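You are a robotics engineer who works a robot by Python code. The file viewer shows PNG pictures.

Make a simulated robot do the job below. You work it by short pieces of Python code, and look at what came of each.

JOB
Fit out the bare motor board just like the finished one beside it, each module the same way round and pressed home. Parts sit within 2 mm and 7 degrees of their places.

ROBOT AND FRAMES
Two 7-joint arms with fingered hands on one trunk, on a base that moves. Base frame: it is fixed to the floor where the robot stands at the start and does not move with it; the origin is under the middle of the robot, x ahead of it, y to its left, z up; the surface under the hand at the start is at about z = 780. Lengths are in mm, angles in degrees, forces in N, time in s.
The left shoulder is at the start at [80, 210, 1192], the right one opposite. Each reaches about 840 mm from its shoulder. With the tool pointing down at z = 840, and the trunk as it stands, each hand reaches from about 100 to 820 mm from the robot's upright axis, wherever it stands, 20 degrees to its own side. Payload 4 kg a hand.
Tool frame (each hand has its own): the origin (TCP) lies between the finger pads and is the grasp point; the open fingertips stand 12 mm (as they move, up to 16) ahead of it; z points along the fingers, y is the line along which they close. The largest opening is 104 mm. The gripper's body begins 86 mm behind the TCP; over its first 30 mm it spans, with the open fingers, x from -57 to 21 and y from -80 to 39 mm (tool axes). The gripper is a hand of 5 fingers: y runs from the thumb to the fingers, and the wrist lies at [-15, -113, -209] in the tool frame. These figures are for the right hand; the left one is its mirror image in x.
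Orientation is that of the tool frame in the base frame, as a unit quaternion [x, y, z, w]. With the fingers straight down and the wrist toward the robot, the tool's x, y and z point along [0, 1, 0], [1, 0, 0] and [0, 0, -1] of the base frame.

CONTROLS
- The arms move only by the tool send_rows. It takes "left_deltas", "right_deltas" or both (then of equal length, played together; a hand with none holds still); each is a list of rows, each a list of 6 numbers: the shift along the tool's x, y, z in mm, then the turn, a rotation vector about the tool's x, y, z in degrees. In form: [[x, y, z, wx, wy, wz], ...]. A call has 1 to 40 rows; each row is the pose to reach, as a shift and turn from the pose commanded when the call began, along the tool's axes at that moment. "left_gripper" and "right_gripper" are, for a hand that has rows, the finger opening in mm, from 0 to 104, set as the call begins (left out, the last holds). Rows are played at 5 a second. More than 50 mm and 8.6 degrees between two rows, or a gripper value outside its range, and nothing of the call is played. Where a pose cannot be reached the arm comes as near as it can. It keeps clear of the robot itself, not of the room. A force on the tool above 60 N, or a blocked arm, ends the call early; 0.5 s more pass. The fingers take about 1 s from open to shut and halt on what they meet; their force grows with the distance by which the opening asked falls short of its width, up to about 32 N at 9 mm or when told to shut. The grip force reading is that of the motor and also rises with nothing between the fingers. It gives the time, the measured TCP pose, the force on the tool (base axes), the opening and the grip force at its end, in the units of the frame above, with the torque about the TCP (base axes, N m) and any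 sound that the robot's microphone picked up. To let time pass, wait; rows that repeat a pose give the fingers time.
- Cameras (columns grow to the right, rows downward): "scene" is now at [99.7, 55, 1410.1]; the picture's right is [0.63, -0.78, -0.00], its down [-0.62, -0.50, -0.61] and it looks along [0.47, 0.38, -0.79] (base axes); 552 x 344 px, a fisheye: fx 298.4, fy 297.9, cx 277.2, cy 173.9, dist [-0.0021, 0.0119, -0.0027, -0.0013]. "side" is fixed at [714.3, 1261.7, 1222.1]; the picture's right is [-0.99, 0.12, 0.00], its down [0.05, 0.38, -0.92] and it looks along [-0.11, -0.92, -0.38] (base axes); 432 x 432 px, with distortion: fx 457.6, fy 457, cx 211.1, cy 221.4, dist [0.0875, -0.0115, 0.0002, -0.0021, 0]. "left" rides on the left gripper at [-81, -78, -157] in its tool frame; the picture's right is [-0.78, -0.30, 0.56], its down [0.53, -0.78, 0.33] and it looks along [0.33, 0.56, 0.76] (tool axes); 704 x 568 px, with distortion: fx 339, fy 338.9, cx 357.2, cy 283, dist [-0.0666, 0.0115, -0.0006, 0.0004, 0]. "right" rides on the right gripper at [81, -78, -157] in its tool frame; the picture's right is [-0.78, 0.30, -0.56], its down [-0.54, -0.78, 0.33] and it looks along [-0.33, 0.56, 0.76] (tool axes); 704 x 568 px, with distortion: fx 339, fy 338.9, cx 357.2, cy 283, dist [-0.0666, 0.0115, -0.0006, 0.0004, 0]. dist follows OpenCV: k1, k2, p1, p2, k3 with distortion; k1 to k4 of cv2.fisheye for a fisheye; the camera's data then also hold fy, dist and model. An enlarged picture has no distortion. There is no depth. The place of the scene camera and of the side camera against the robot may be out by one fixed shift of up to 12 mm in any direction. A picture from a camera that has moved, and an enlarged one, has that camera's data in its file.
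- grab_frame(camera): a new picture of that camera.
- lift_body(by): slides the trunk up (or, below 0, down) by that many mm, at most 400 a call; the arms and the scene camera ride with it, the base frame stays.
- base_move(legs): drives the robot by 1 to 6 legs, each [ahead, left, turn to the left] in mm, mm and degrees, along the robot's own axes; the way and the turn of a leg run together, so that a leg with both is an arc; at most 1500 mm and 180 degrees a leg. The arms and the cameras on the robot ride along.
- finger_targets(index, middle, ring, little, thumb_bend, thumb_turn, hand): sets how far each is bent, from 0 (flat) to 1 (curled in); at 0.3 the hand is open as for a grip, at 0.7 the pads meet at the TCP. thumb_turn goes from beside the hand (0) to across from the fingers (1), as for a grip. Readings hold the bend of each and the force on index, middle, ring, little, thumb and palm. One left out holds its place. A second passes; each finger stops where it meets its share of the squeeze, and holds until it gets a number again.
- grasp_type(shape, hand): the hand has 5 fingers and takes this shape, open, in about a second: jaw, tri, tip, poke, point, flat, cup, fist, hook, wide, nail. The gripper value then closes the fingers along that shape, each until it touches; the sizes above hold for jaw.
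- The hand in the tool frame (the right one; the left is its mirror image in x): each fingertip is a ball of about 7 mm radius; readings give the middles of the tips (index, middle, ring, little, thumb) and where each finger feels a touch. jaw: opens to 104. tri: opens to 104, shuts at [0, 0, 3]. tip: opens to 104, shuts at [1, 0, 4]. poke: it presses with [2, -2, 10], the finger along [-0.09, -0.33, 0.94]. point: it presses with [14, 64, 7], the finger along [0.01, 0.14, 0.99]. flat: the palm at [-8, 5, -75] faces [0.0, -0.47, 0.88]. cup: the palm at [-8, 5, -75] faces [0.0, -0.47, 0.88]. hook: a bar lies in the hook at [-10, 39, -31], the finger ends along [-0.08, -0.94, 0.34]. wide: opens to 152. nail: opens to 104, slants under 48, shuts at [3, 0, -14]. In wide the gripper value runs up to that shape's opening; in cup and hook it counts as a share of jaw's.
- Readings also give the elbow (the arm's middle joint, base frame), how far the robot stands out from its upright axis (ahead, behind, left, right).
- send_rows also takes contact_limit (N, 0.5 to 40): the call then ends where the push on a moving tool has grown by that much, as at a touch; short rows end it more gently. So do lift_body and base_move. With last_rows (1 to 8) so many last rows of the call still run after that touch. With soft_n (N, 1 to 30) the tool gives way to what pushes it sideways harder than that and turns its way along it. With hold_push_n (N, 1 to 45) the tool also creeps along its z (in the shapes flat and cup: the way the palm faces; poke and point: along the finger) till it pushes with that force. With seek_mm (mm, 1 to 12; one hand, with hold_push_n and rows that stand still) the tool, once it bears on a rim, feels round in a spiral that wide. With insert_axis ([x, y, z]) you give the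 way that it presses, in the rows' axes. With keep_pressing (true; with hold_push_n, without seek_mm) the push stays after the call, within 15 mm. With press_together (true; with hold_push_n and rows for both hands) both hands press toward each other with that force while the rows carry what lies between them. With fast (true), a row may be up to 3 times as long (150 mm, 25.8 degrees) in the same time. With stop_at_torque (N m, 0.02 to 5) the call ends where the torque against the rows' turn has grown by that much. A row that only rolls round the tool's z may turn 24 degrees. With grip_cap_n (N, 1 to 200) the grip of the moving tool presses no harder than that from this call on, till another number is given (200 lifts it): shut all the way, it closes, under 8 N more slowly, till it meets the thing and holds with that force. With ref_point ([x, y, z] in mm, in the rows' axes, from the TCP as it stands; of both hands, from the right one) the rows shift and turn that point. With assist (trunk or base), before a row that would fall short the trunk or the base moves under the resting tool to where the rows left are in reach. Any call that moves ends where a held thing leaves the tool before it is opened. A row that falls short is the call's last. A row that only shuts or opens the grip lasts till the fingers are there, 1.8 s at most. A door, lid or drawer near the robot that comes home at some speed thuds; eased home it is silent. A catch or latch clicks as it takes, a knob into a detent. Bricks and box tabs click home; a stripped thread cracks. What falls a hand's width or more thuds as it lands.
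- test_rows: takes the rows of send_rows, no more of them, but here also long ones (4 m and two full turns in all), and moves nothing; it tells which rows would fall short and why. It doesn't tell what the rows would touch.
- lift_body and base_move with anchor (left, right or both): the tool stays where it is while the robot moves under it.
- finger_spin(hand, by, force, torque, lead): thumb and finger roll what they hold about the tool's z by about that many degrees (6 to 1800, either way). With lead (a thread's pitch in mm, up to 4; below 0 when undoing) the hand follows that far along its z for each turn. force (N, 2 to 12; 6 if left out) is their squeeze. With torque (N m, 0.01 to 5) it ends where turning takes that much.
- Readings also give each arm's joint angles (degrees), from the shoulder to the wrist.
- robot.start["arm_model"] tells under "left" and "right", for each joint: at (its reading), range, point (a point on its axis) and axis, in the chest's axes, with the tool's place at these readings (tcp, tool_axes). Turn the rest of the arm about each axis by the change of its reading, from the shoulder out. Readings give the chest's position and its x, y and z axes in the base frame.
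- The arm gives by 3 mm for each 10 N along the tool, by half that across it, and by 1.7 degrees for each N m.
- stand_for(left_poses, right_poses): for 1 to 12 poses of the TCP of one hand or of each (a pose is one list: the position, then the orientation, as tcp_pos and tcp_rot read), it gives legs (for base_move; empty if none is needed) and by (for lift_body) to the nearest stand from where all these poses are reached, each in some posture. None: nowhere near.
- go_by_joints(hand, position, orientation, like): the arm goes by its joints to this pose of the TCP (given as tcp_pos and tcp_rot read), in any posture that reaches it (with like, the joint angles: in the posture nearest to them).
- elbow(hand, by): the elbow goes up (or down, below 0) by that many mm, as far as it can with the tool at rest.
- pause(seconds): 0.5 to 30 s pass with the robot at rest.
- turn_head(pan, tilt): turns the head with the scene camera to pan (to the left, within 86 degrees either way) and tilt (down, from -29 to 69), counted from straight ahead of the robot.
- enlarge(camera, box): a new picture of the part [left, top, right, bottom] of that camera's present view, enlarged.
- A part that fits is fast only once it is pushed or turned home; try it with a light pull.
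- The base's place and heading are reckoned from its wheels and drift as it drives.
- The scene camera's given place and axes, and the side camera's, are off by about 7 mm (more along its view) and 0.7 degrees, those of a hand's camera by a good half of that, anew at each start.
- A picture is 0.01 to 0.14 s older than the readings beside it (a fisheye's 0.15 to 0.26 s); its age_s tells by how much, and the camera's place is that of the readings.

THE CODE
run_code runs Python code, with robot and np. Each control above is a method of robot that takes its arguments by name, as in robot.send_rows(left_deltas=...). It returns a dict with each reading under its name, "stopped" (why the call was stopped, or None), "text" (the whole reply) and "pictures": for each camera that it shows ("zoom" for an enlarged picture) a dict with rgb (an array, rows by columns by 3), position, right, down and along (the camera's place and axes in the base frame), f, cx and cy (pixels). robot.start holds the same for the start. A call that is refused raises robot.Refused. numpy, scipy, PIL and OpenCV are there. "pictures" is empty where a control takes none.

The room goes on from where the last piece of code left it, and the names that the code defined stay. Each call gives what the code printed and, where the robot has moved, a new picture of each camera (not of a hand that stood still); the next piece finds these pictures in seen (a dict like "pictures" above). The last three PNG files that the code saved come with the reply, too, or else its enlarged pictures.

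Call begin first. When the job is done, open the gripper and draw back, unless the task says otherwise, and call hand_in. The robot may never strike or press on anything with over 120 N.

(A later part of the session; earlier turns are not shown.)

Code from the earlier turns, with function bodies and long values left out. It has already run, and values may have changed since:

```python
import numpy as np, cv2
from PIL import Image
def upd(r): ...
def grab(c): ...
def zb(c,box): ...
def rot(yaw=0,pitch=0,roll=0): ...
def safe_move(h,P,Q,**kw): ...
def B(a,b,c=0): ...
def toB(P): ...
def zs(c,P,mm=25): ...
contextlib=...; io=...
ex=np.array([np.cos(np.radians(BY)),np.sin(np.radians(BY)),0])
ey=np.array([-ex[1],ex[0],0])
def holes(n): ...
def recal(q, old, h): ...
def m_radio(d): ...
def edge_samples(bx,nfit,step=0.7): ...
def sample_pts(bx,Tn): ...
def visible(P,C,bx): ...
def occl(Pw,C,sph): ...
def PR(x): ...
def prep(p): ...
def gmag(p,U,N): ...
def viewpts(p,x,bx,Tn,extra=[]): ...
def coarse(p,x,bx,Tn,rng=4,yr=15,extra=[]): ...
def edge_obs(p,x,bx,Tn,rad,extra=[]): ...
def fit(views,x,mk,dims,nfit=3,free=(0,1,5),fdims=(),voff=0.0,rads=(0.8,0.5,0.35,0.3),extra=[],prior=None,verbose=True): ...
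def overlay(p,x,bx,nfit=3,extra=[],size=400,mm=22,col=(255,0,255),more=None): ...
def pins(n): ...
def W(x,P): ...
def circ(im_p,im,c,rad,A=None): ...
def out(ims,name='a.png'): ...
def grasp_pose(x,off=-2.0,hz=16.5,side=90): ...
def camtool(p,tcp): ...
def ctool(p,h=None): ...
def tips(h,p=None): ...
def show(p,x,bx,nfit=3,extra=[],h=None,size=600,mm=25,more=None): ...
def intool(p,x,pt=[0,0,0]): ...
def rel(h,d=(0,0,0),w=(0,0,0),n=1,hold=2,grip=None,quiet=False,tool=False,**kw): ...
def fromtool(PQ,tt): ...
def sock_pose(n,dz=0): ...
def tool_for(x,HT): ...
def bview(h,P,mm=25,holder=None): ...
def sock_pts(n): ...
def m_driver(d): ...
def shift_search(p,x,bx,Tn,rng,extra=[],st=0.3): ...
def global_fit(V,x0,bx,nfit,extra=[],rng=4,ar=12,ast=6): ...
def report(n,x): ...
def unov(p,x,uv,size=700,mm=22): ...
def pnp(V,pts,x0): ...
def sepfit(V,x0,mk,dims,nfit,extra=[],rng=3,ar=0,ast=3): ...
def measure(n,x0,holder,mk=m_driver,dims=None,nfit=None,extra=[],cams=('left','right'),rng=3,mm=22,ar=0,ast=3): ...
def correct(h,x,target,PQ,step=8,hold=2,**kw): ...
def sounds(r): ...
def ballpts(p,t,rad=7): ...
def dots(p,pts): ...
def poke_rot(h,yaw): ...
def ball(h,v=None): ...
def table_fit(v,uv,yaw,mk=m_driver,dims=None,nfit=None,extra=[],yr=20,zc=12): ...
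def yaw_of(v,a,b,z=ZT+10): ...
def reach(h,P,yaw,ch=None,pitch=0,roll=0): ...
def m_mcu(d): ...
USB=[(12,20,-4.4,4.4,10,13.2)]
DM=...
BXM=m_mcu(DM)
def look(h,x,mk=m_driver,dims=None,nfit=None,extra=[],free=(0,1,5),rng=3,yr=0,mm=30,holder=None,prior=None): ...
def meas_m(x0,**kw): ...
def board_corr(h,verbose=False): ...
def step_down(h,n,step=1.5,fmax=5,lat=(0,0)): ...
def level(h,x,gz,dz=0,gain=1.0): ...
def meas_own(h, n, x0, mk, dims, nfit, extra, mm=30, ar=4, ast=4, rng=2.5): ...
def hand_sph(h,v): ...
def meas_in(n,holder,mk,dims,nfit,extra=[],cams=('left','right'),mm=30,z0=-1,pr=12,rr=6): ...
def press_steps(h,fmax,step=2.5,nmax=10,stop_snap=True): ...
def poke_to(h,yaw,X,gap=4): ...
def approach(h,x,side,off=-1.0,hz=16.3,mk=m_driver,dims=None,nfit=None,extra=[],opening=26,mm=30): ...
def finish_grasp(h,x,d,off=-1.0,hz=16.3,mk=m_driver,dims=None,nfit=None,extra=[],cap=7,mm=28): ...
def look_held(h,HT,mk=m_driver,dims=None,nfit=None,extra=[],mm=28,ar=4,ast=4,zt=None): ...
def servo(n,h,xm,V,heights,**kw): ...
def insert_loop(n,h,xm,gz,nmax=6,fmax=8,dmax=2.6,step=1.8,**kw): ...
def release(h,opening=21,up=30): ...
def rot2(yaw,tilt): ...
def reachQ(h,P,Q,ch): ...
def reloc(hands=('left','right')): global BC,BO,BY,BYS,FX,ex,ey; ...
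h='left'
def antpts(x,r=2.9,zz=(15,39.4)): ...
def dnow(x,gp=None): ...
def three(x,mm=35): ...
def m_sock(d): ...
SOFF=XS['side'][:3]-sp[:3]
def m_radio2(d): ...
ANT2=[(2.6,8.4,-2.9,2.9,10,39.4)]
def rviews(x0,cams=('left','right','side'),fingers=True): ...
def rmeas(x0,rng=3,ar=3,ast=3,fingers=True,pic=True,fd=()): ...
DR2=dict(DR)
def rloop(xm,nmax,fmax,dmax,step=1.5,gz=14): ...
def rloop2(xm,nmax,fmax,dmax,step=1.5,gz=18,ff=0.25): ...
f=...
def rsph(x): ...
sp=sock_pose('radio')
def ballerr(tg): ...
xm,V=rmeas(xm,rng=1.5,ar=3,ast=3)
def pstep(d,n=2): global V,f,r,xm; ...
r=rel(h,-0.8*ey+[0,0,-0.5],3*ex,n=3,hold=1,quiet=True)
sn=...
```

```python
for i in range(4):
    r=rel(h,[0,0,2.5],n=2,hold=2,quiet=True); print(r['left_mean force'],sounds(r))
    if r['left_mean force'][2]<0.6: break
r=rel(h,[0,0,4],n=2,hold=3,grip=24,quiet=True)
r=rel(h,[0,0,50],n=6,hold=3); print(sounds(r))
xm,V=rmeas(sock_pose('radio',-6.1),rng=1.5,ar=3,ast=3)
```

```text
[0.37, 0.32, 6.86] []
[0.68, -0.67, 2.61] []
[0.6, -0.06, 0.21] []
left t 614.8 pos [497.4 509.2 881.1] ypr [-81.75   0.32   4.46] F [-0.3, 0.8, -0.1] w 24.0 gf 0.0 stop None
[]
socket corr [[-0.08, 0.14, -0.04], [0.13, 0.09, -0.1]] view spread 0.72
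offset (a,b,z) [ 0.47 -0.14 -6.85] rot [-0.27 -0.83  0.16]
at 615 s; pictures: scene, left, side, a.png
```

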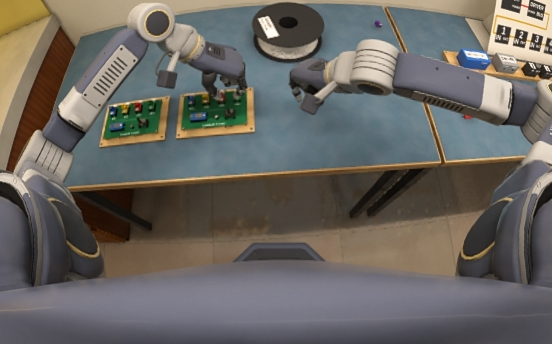

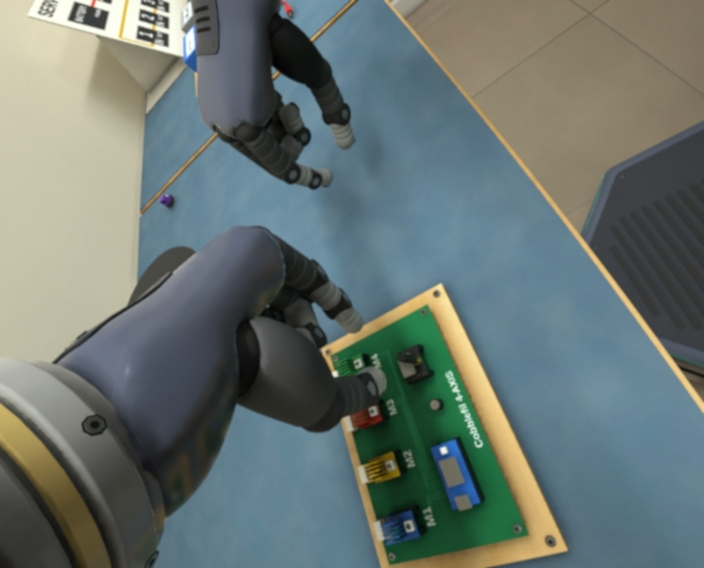

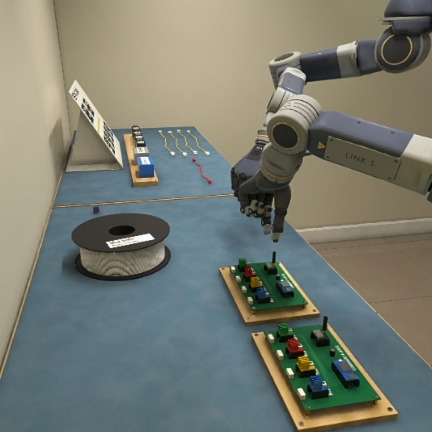

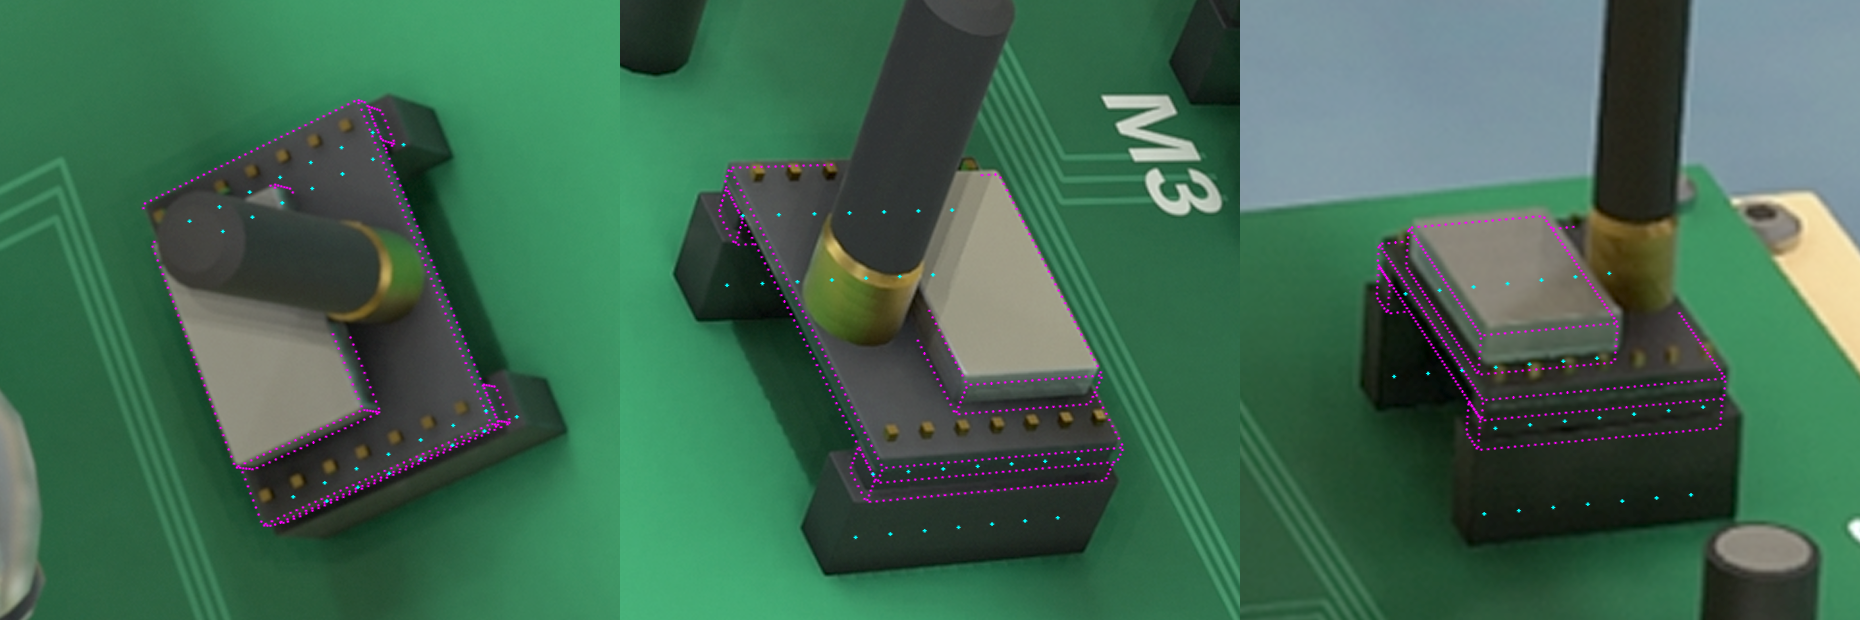

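```python
x=sock_pose('radio',-6.0); x[:3]+=0.3*ex
for v in V: v['sph']=[]
x,dd,off=fit(V,x,m_radio,DR2,nfit=2,extra=ANT2,free=range(6),voff=0.05,rads=(0.35,0.3,0.25),verbose=False); print('radio',np.abs(off).max().round(2)); report('radio',x)
r=safe_move('left',np.array([570,610,915]),rot(-60),step=25,hold=2)
for n in ('blue','yellow','red','green','mcu'):
    print(n)
    with contextlib.redirect_stdout(io.StringIO()):
        if n=='mcu': xx,VV=meas_in(n,None,m_mcu,DM,len(BXM) if len(BXM)<4 else 3,USB,z0=-6,pr=2,rr=2)
        else: xx,VV=measure(n,sock_pose(n,-6.1),None,rng=1.5)
    report(n,xx)
ims=[]
for P in (B(0,0,0)+SOFF, np.array([515,752,800])):
    v=zs('side',P,110); ims.append(cv2.resize((255*(v['rgb']/255)**0.75).astype('u1'),(900,900),interpolation=cv2.INTER_CUBIC))
out(ims)
```

```text
radio 0.34
offset (a,b,z) [ 0.27  0.02 -6.42] rot [-0.1  -0.68  0.18]
left t 616.5 pos [572.5 608.4 914.4] ypr [-59.87   0.11  -0.03] F [0.6, -0.2, 0.2] w 24.0 gf 0.0 stop None
blue
offset (a,b,z) [-0.21  0.   -6.15] rot [-0.73  0.34  0.24]
yellow
offset (a,b,z) [-0.19 -0.08 -6.19] rot [-1.14  0.22 -0.15]
red
offset (a,b,z) [-0.33  0.08 -6.1 ] rot [1.01 0.72 0.29]
green
offset (a,b,z) [-0.22  0.08 -6.26] rot [0.97 0.4  0.18]
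mcu
offset (a,b,z) [-0.13 -0.04 -6.32] rot [-0.08  0.51 -0.04]
at 617 s; pictures: scene, left, side, a.png
```

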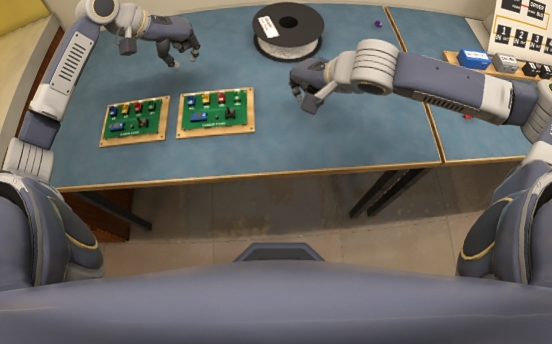

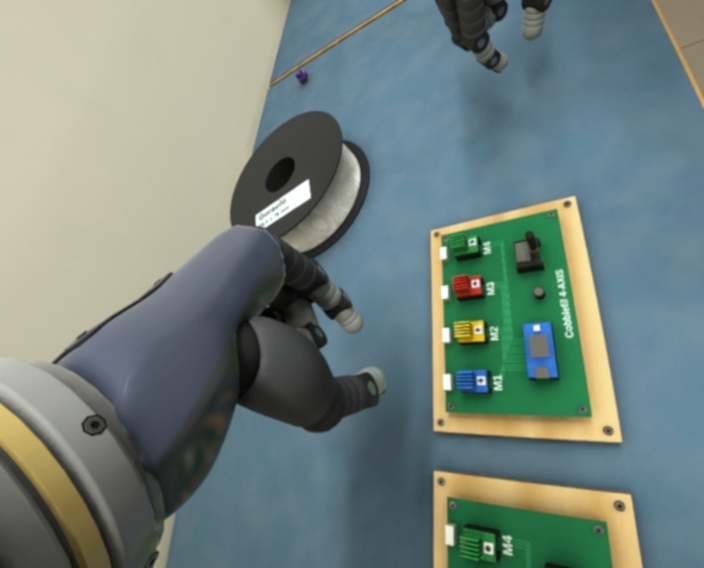

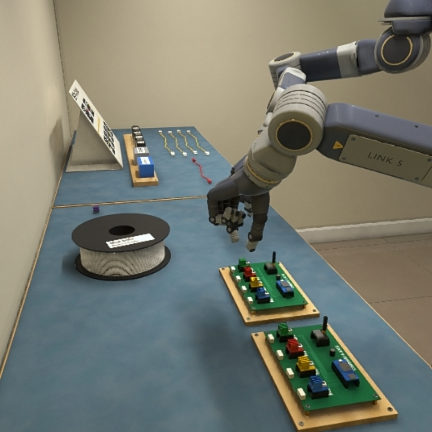

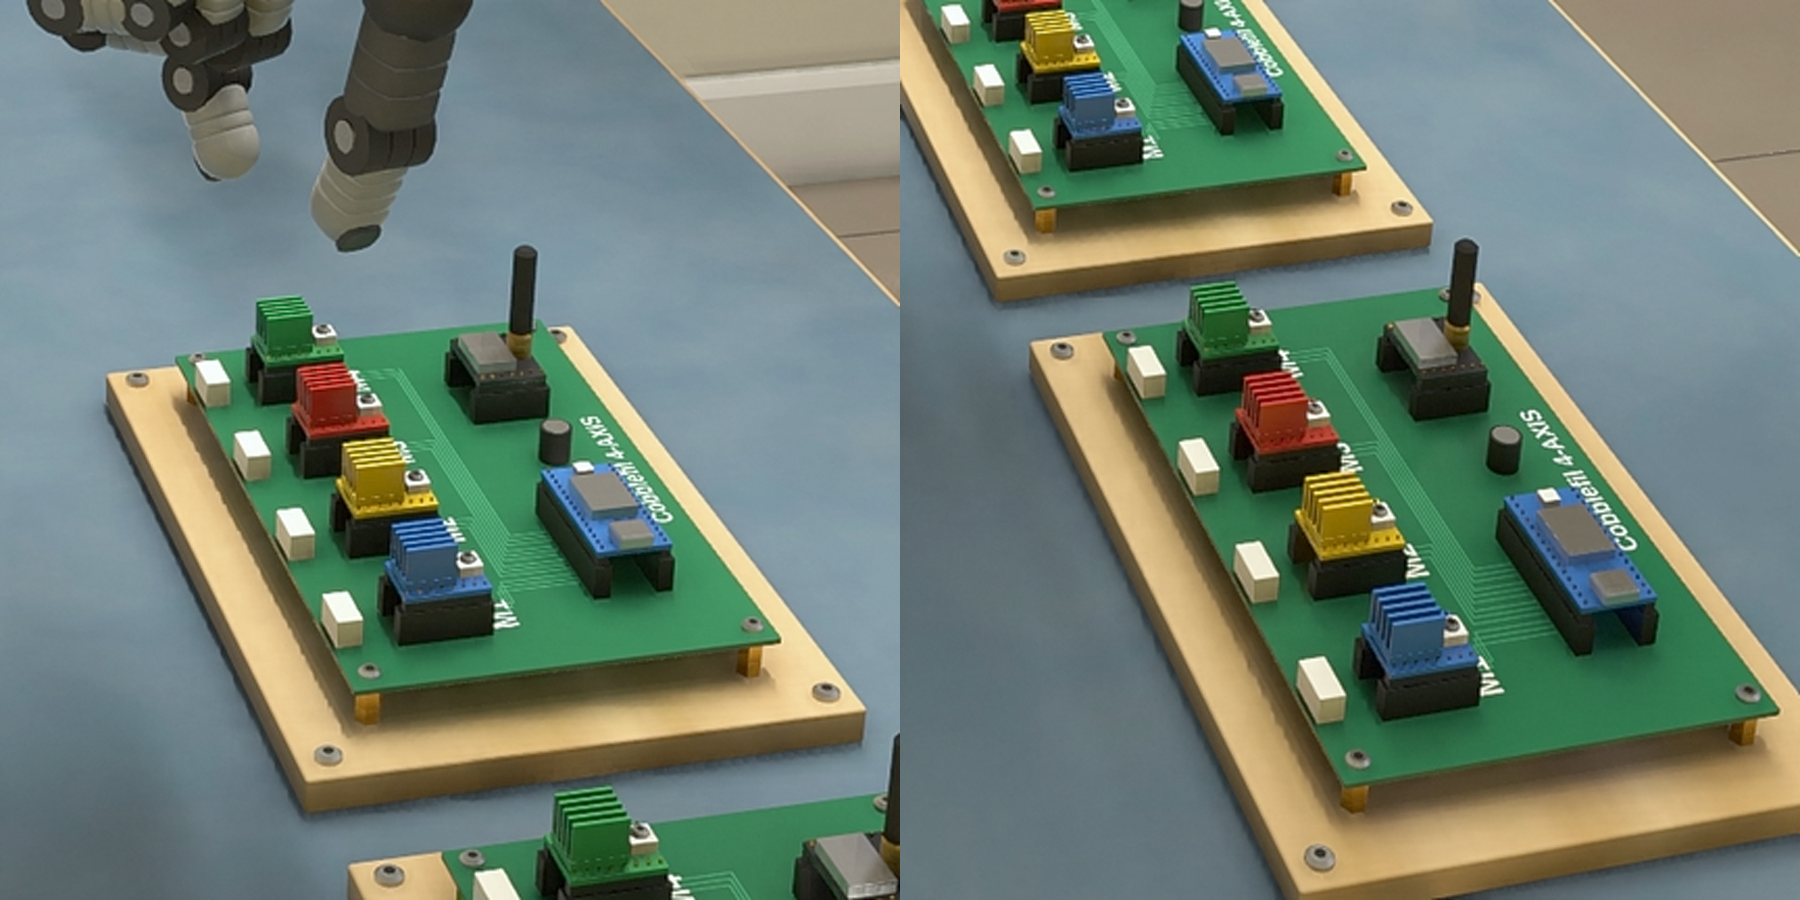

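```python
r=safe_move('left',np.array([450,680,990]),rot(-40),step=30,hold=2,grip=80,grip_cap_n=200)
r=safe_move('right',np.array([430,230,980]),rot(25),step=30,hold=2,grip=80,grip_cap_n=200)
r=upd(robot.pause(seconds=3)); print(sounds(r),r['left_tcp_pos'],r['right_tcp_pos'],r['left_width'],r['right_width'])
rows_=[]
vs=grab('side')
for cs in ([(273,267),(262,295),(286,289)],[(320,337),(317,387),(346,373)]):
    ims=[]
    for (u,v_) in cs:
        hw=18 if len(rows_)==0 else 24
        z=zb('side',[u-hw,v_-hw,u+hw,v_+hw]); ims.append(cv2.resize((255*(z['rgb']/255)**0.6).astype('u1'),(520,520),interpolation=cv2.INTER_CUBIC))
    rows_.append(np.hstack(ims))
Image.fromarray(np.vstack(rows_)).save('a.png')
```

```text
left t 618.3 pos [446.8 681.1 988.3] ypr [-39.84  -0.16   0.2 ] F [-0.5, 0.3, 0.0] w 81.5 gf 0.0 stop None
right t 620.2 pos [430.1 226.9 979.1] ypr [25.    0.16 -0.04] F [0.1, 1.1, 0.3] w 77.9 gf 0.1 stop None
[] [446.6, 680.7, 988.4] [429.7, 227.0, 979.3] 81.5 77.9
at 623 s; pictures: scene, right, left, side, a.png
```

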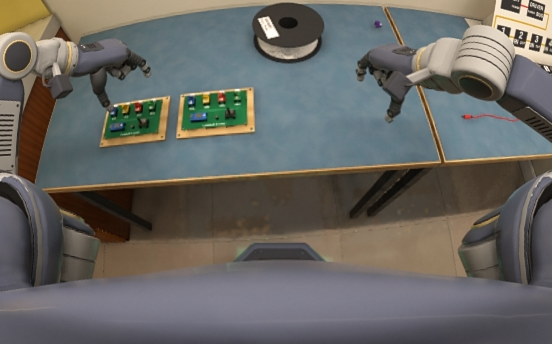

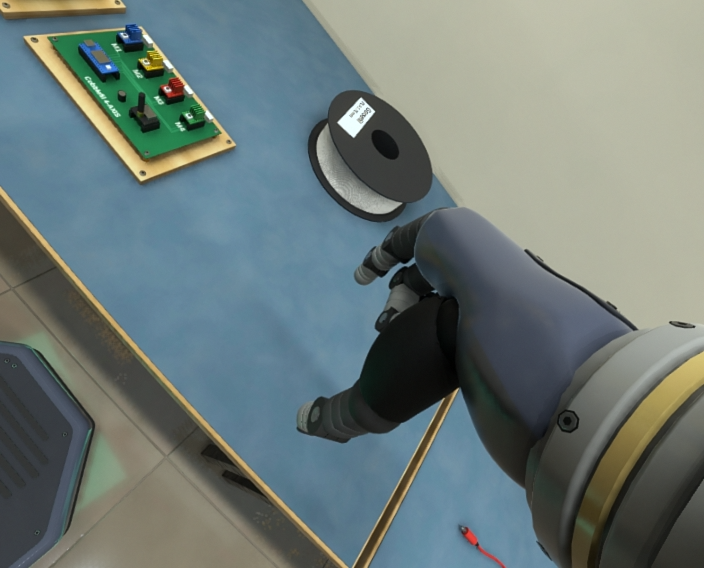

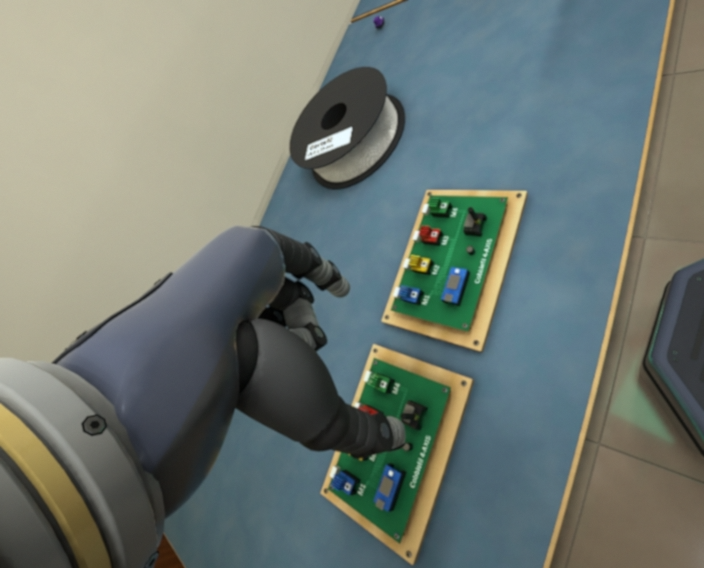

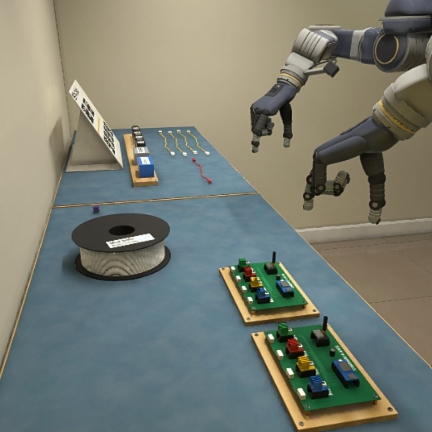

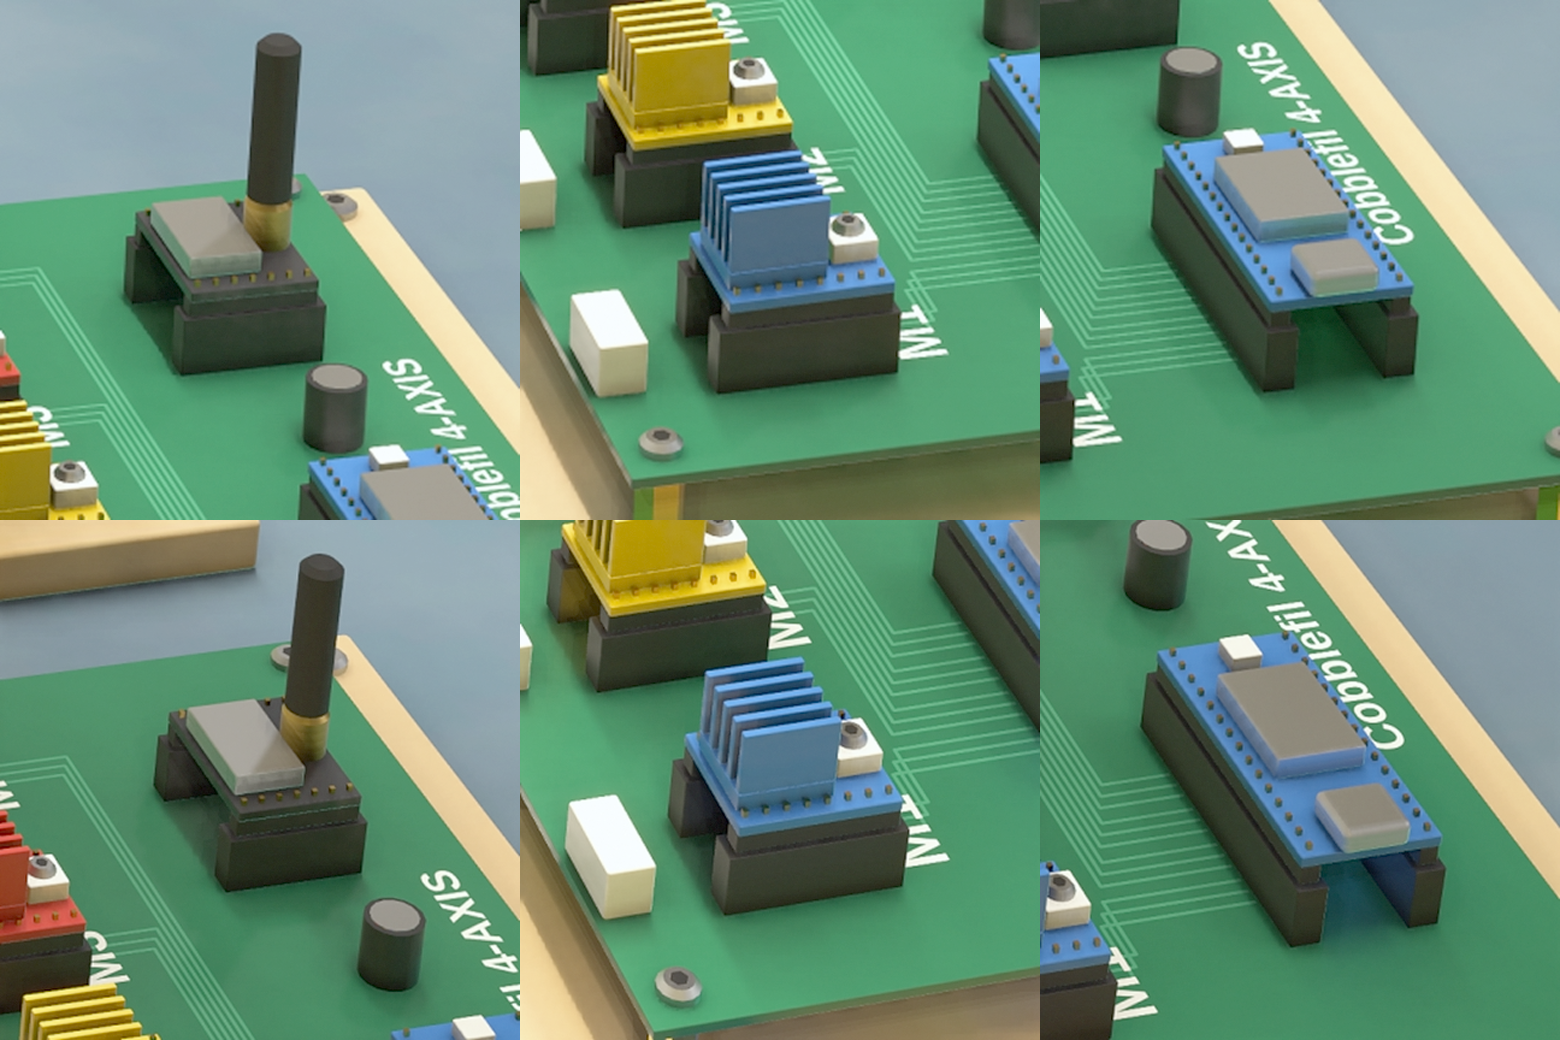

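Request:
hand_in()

```text
Handed in.
```

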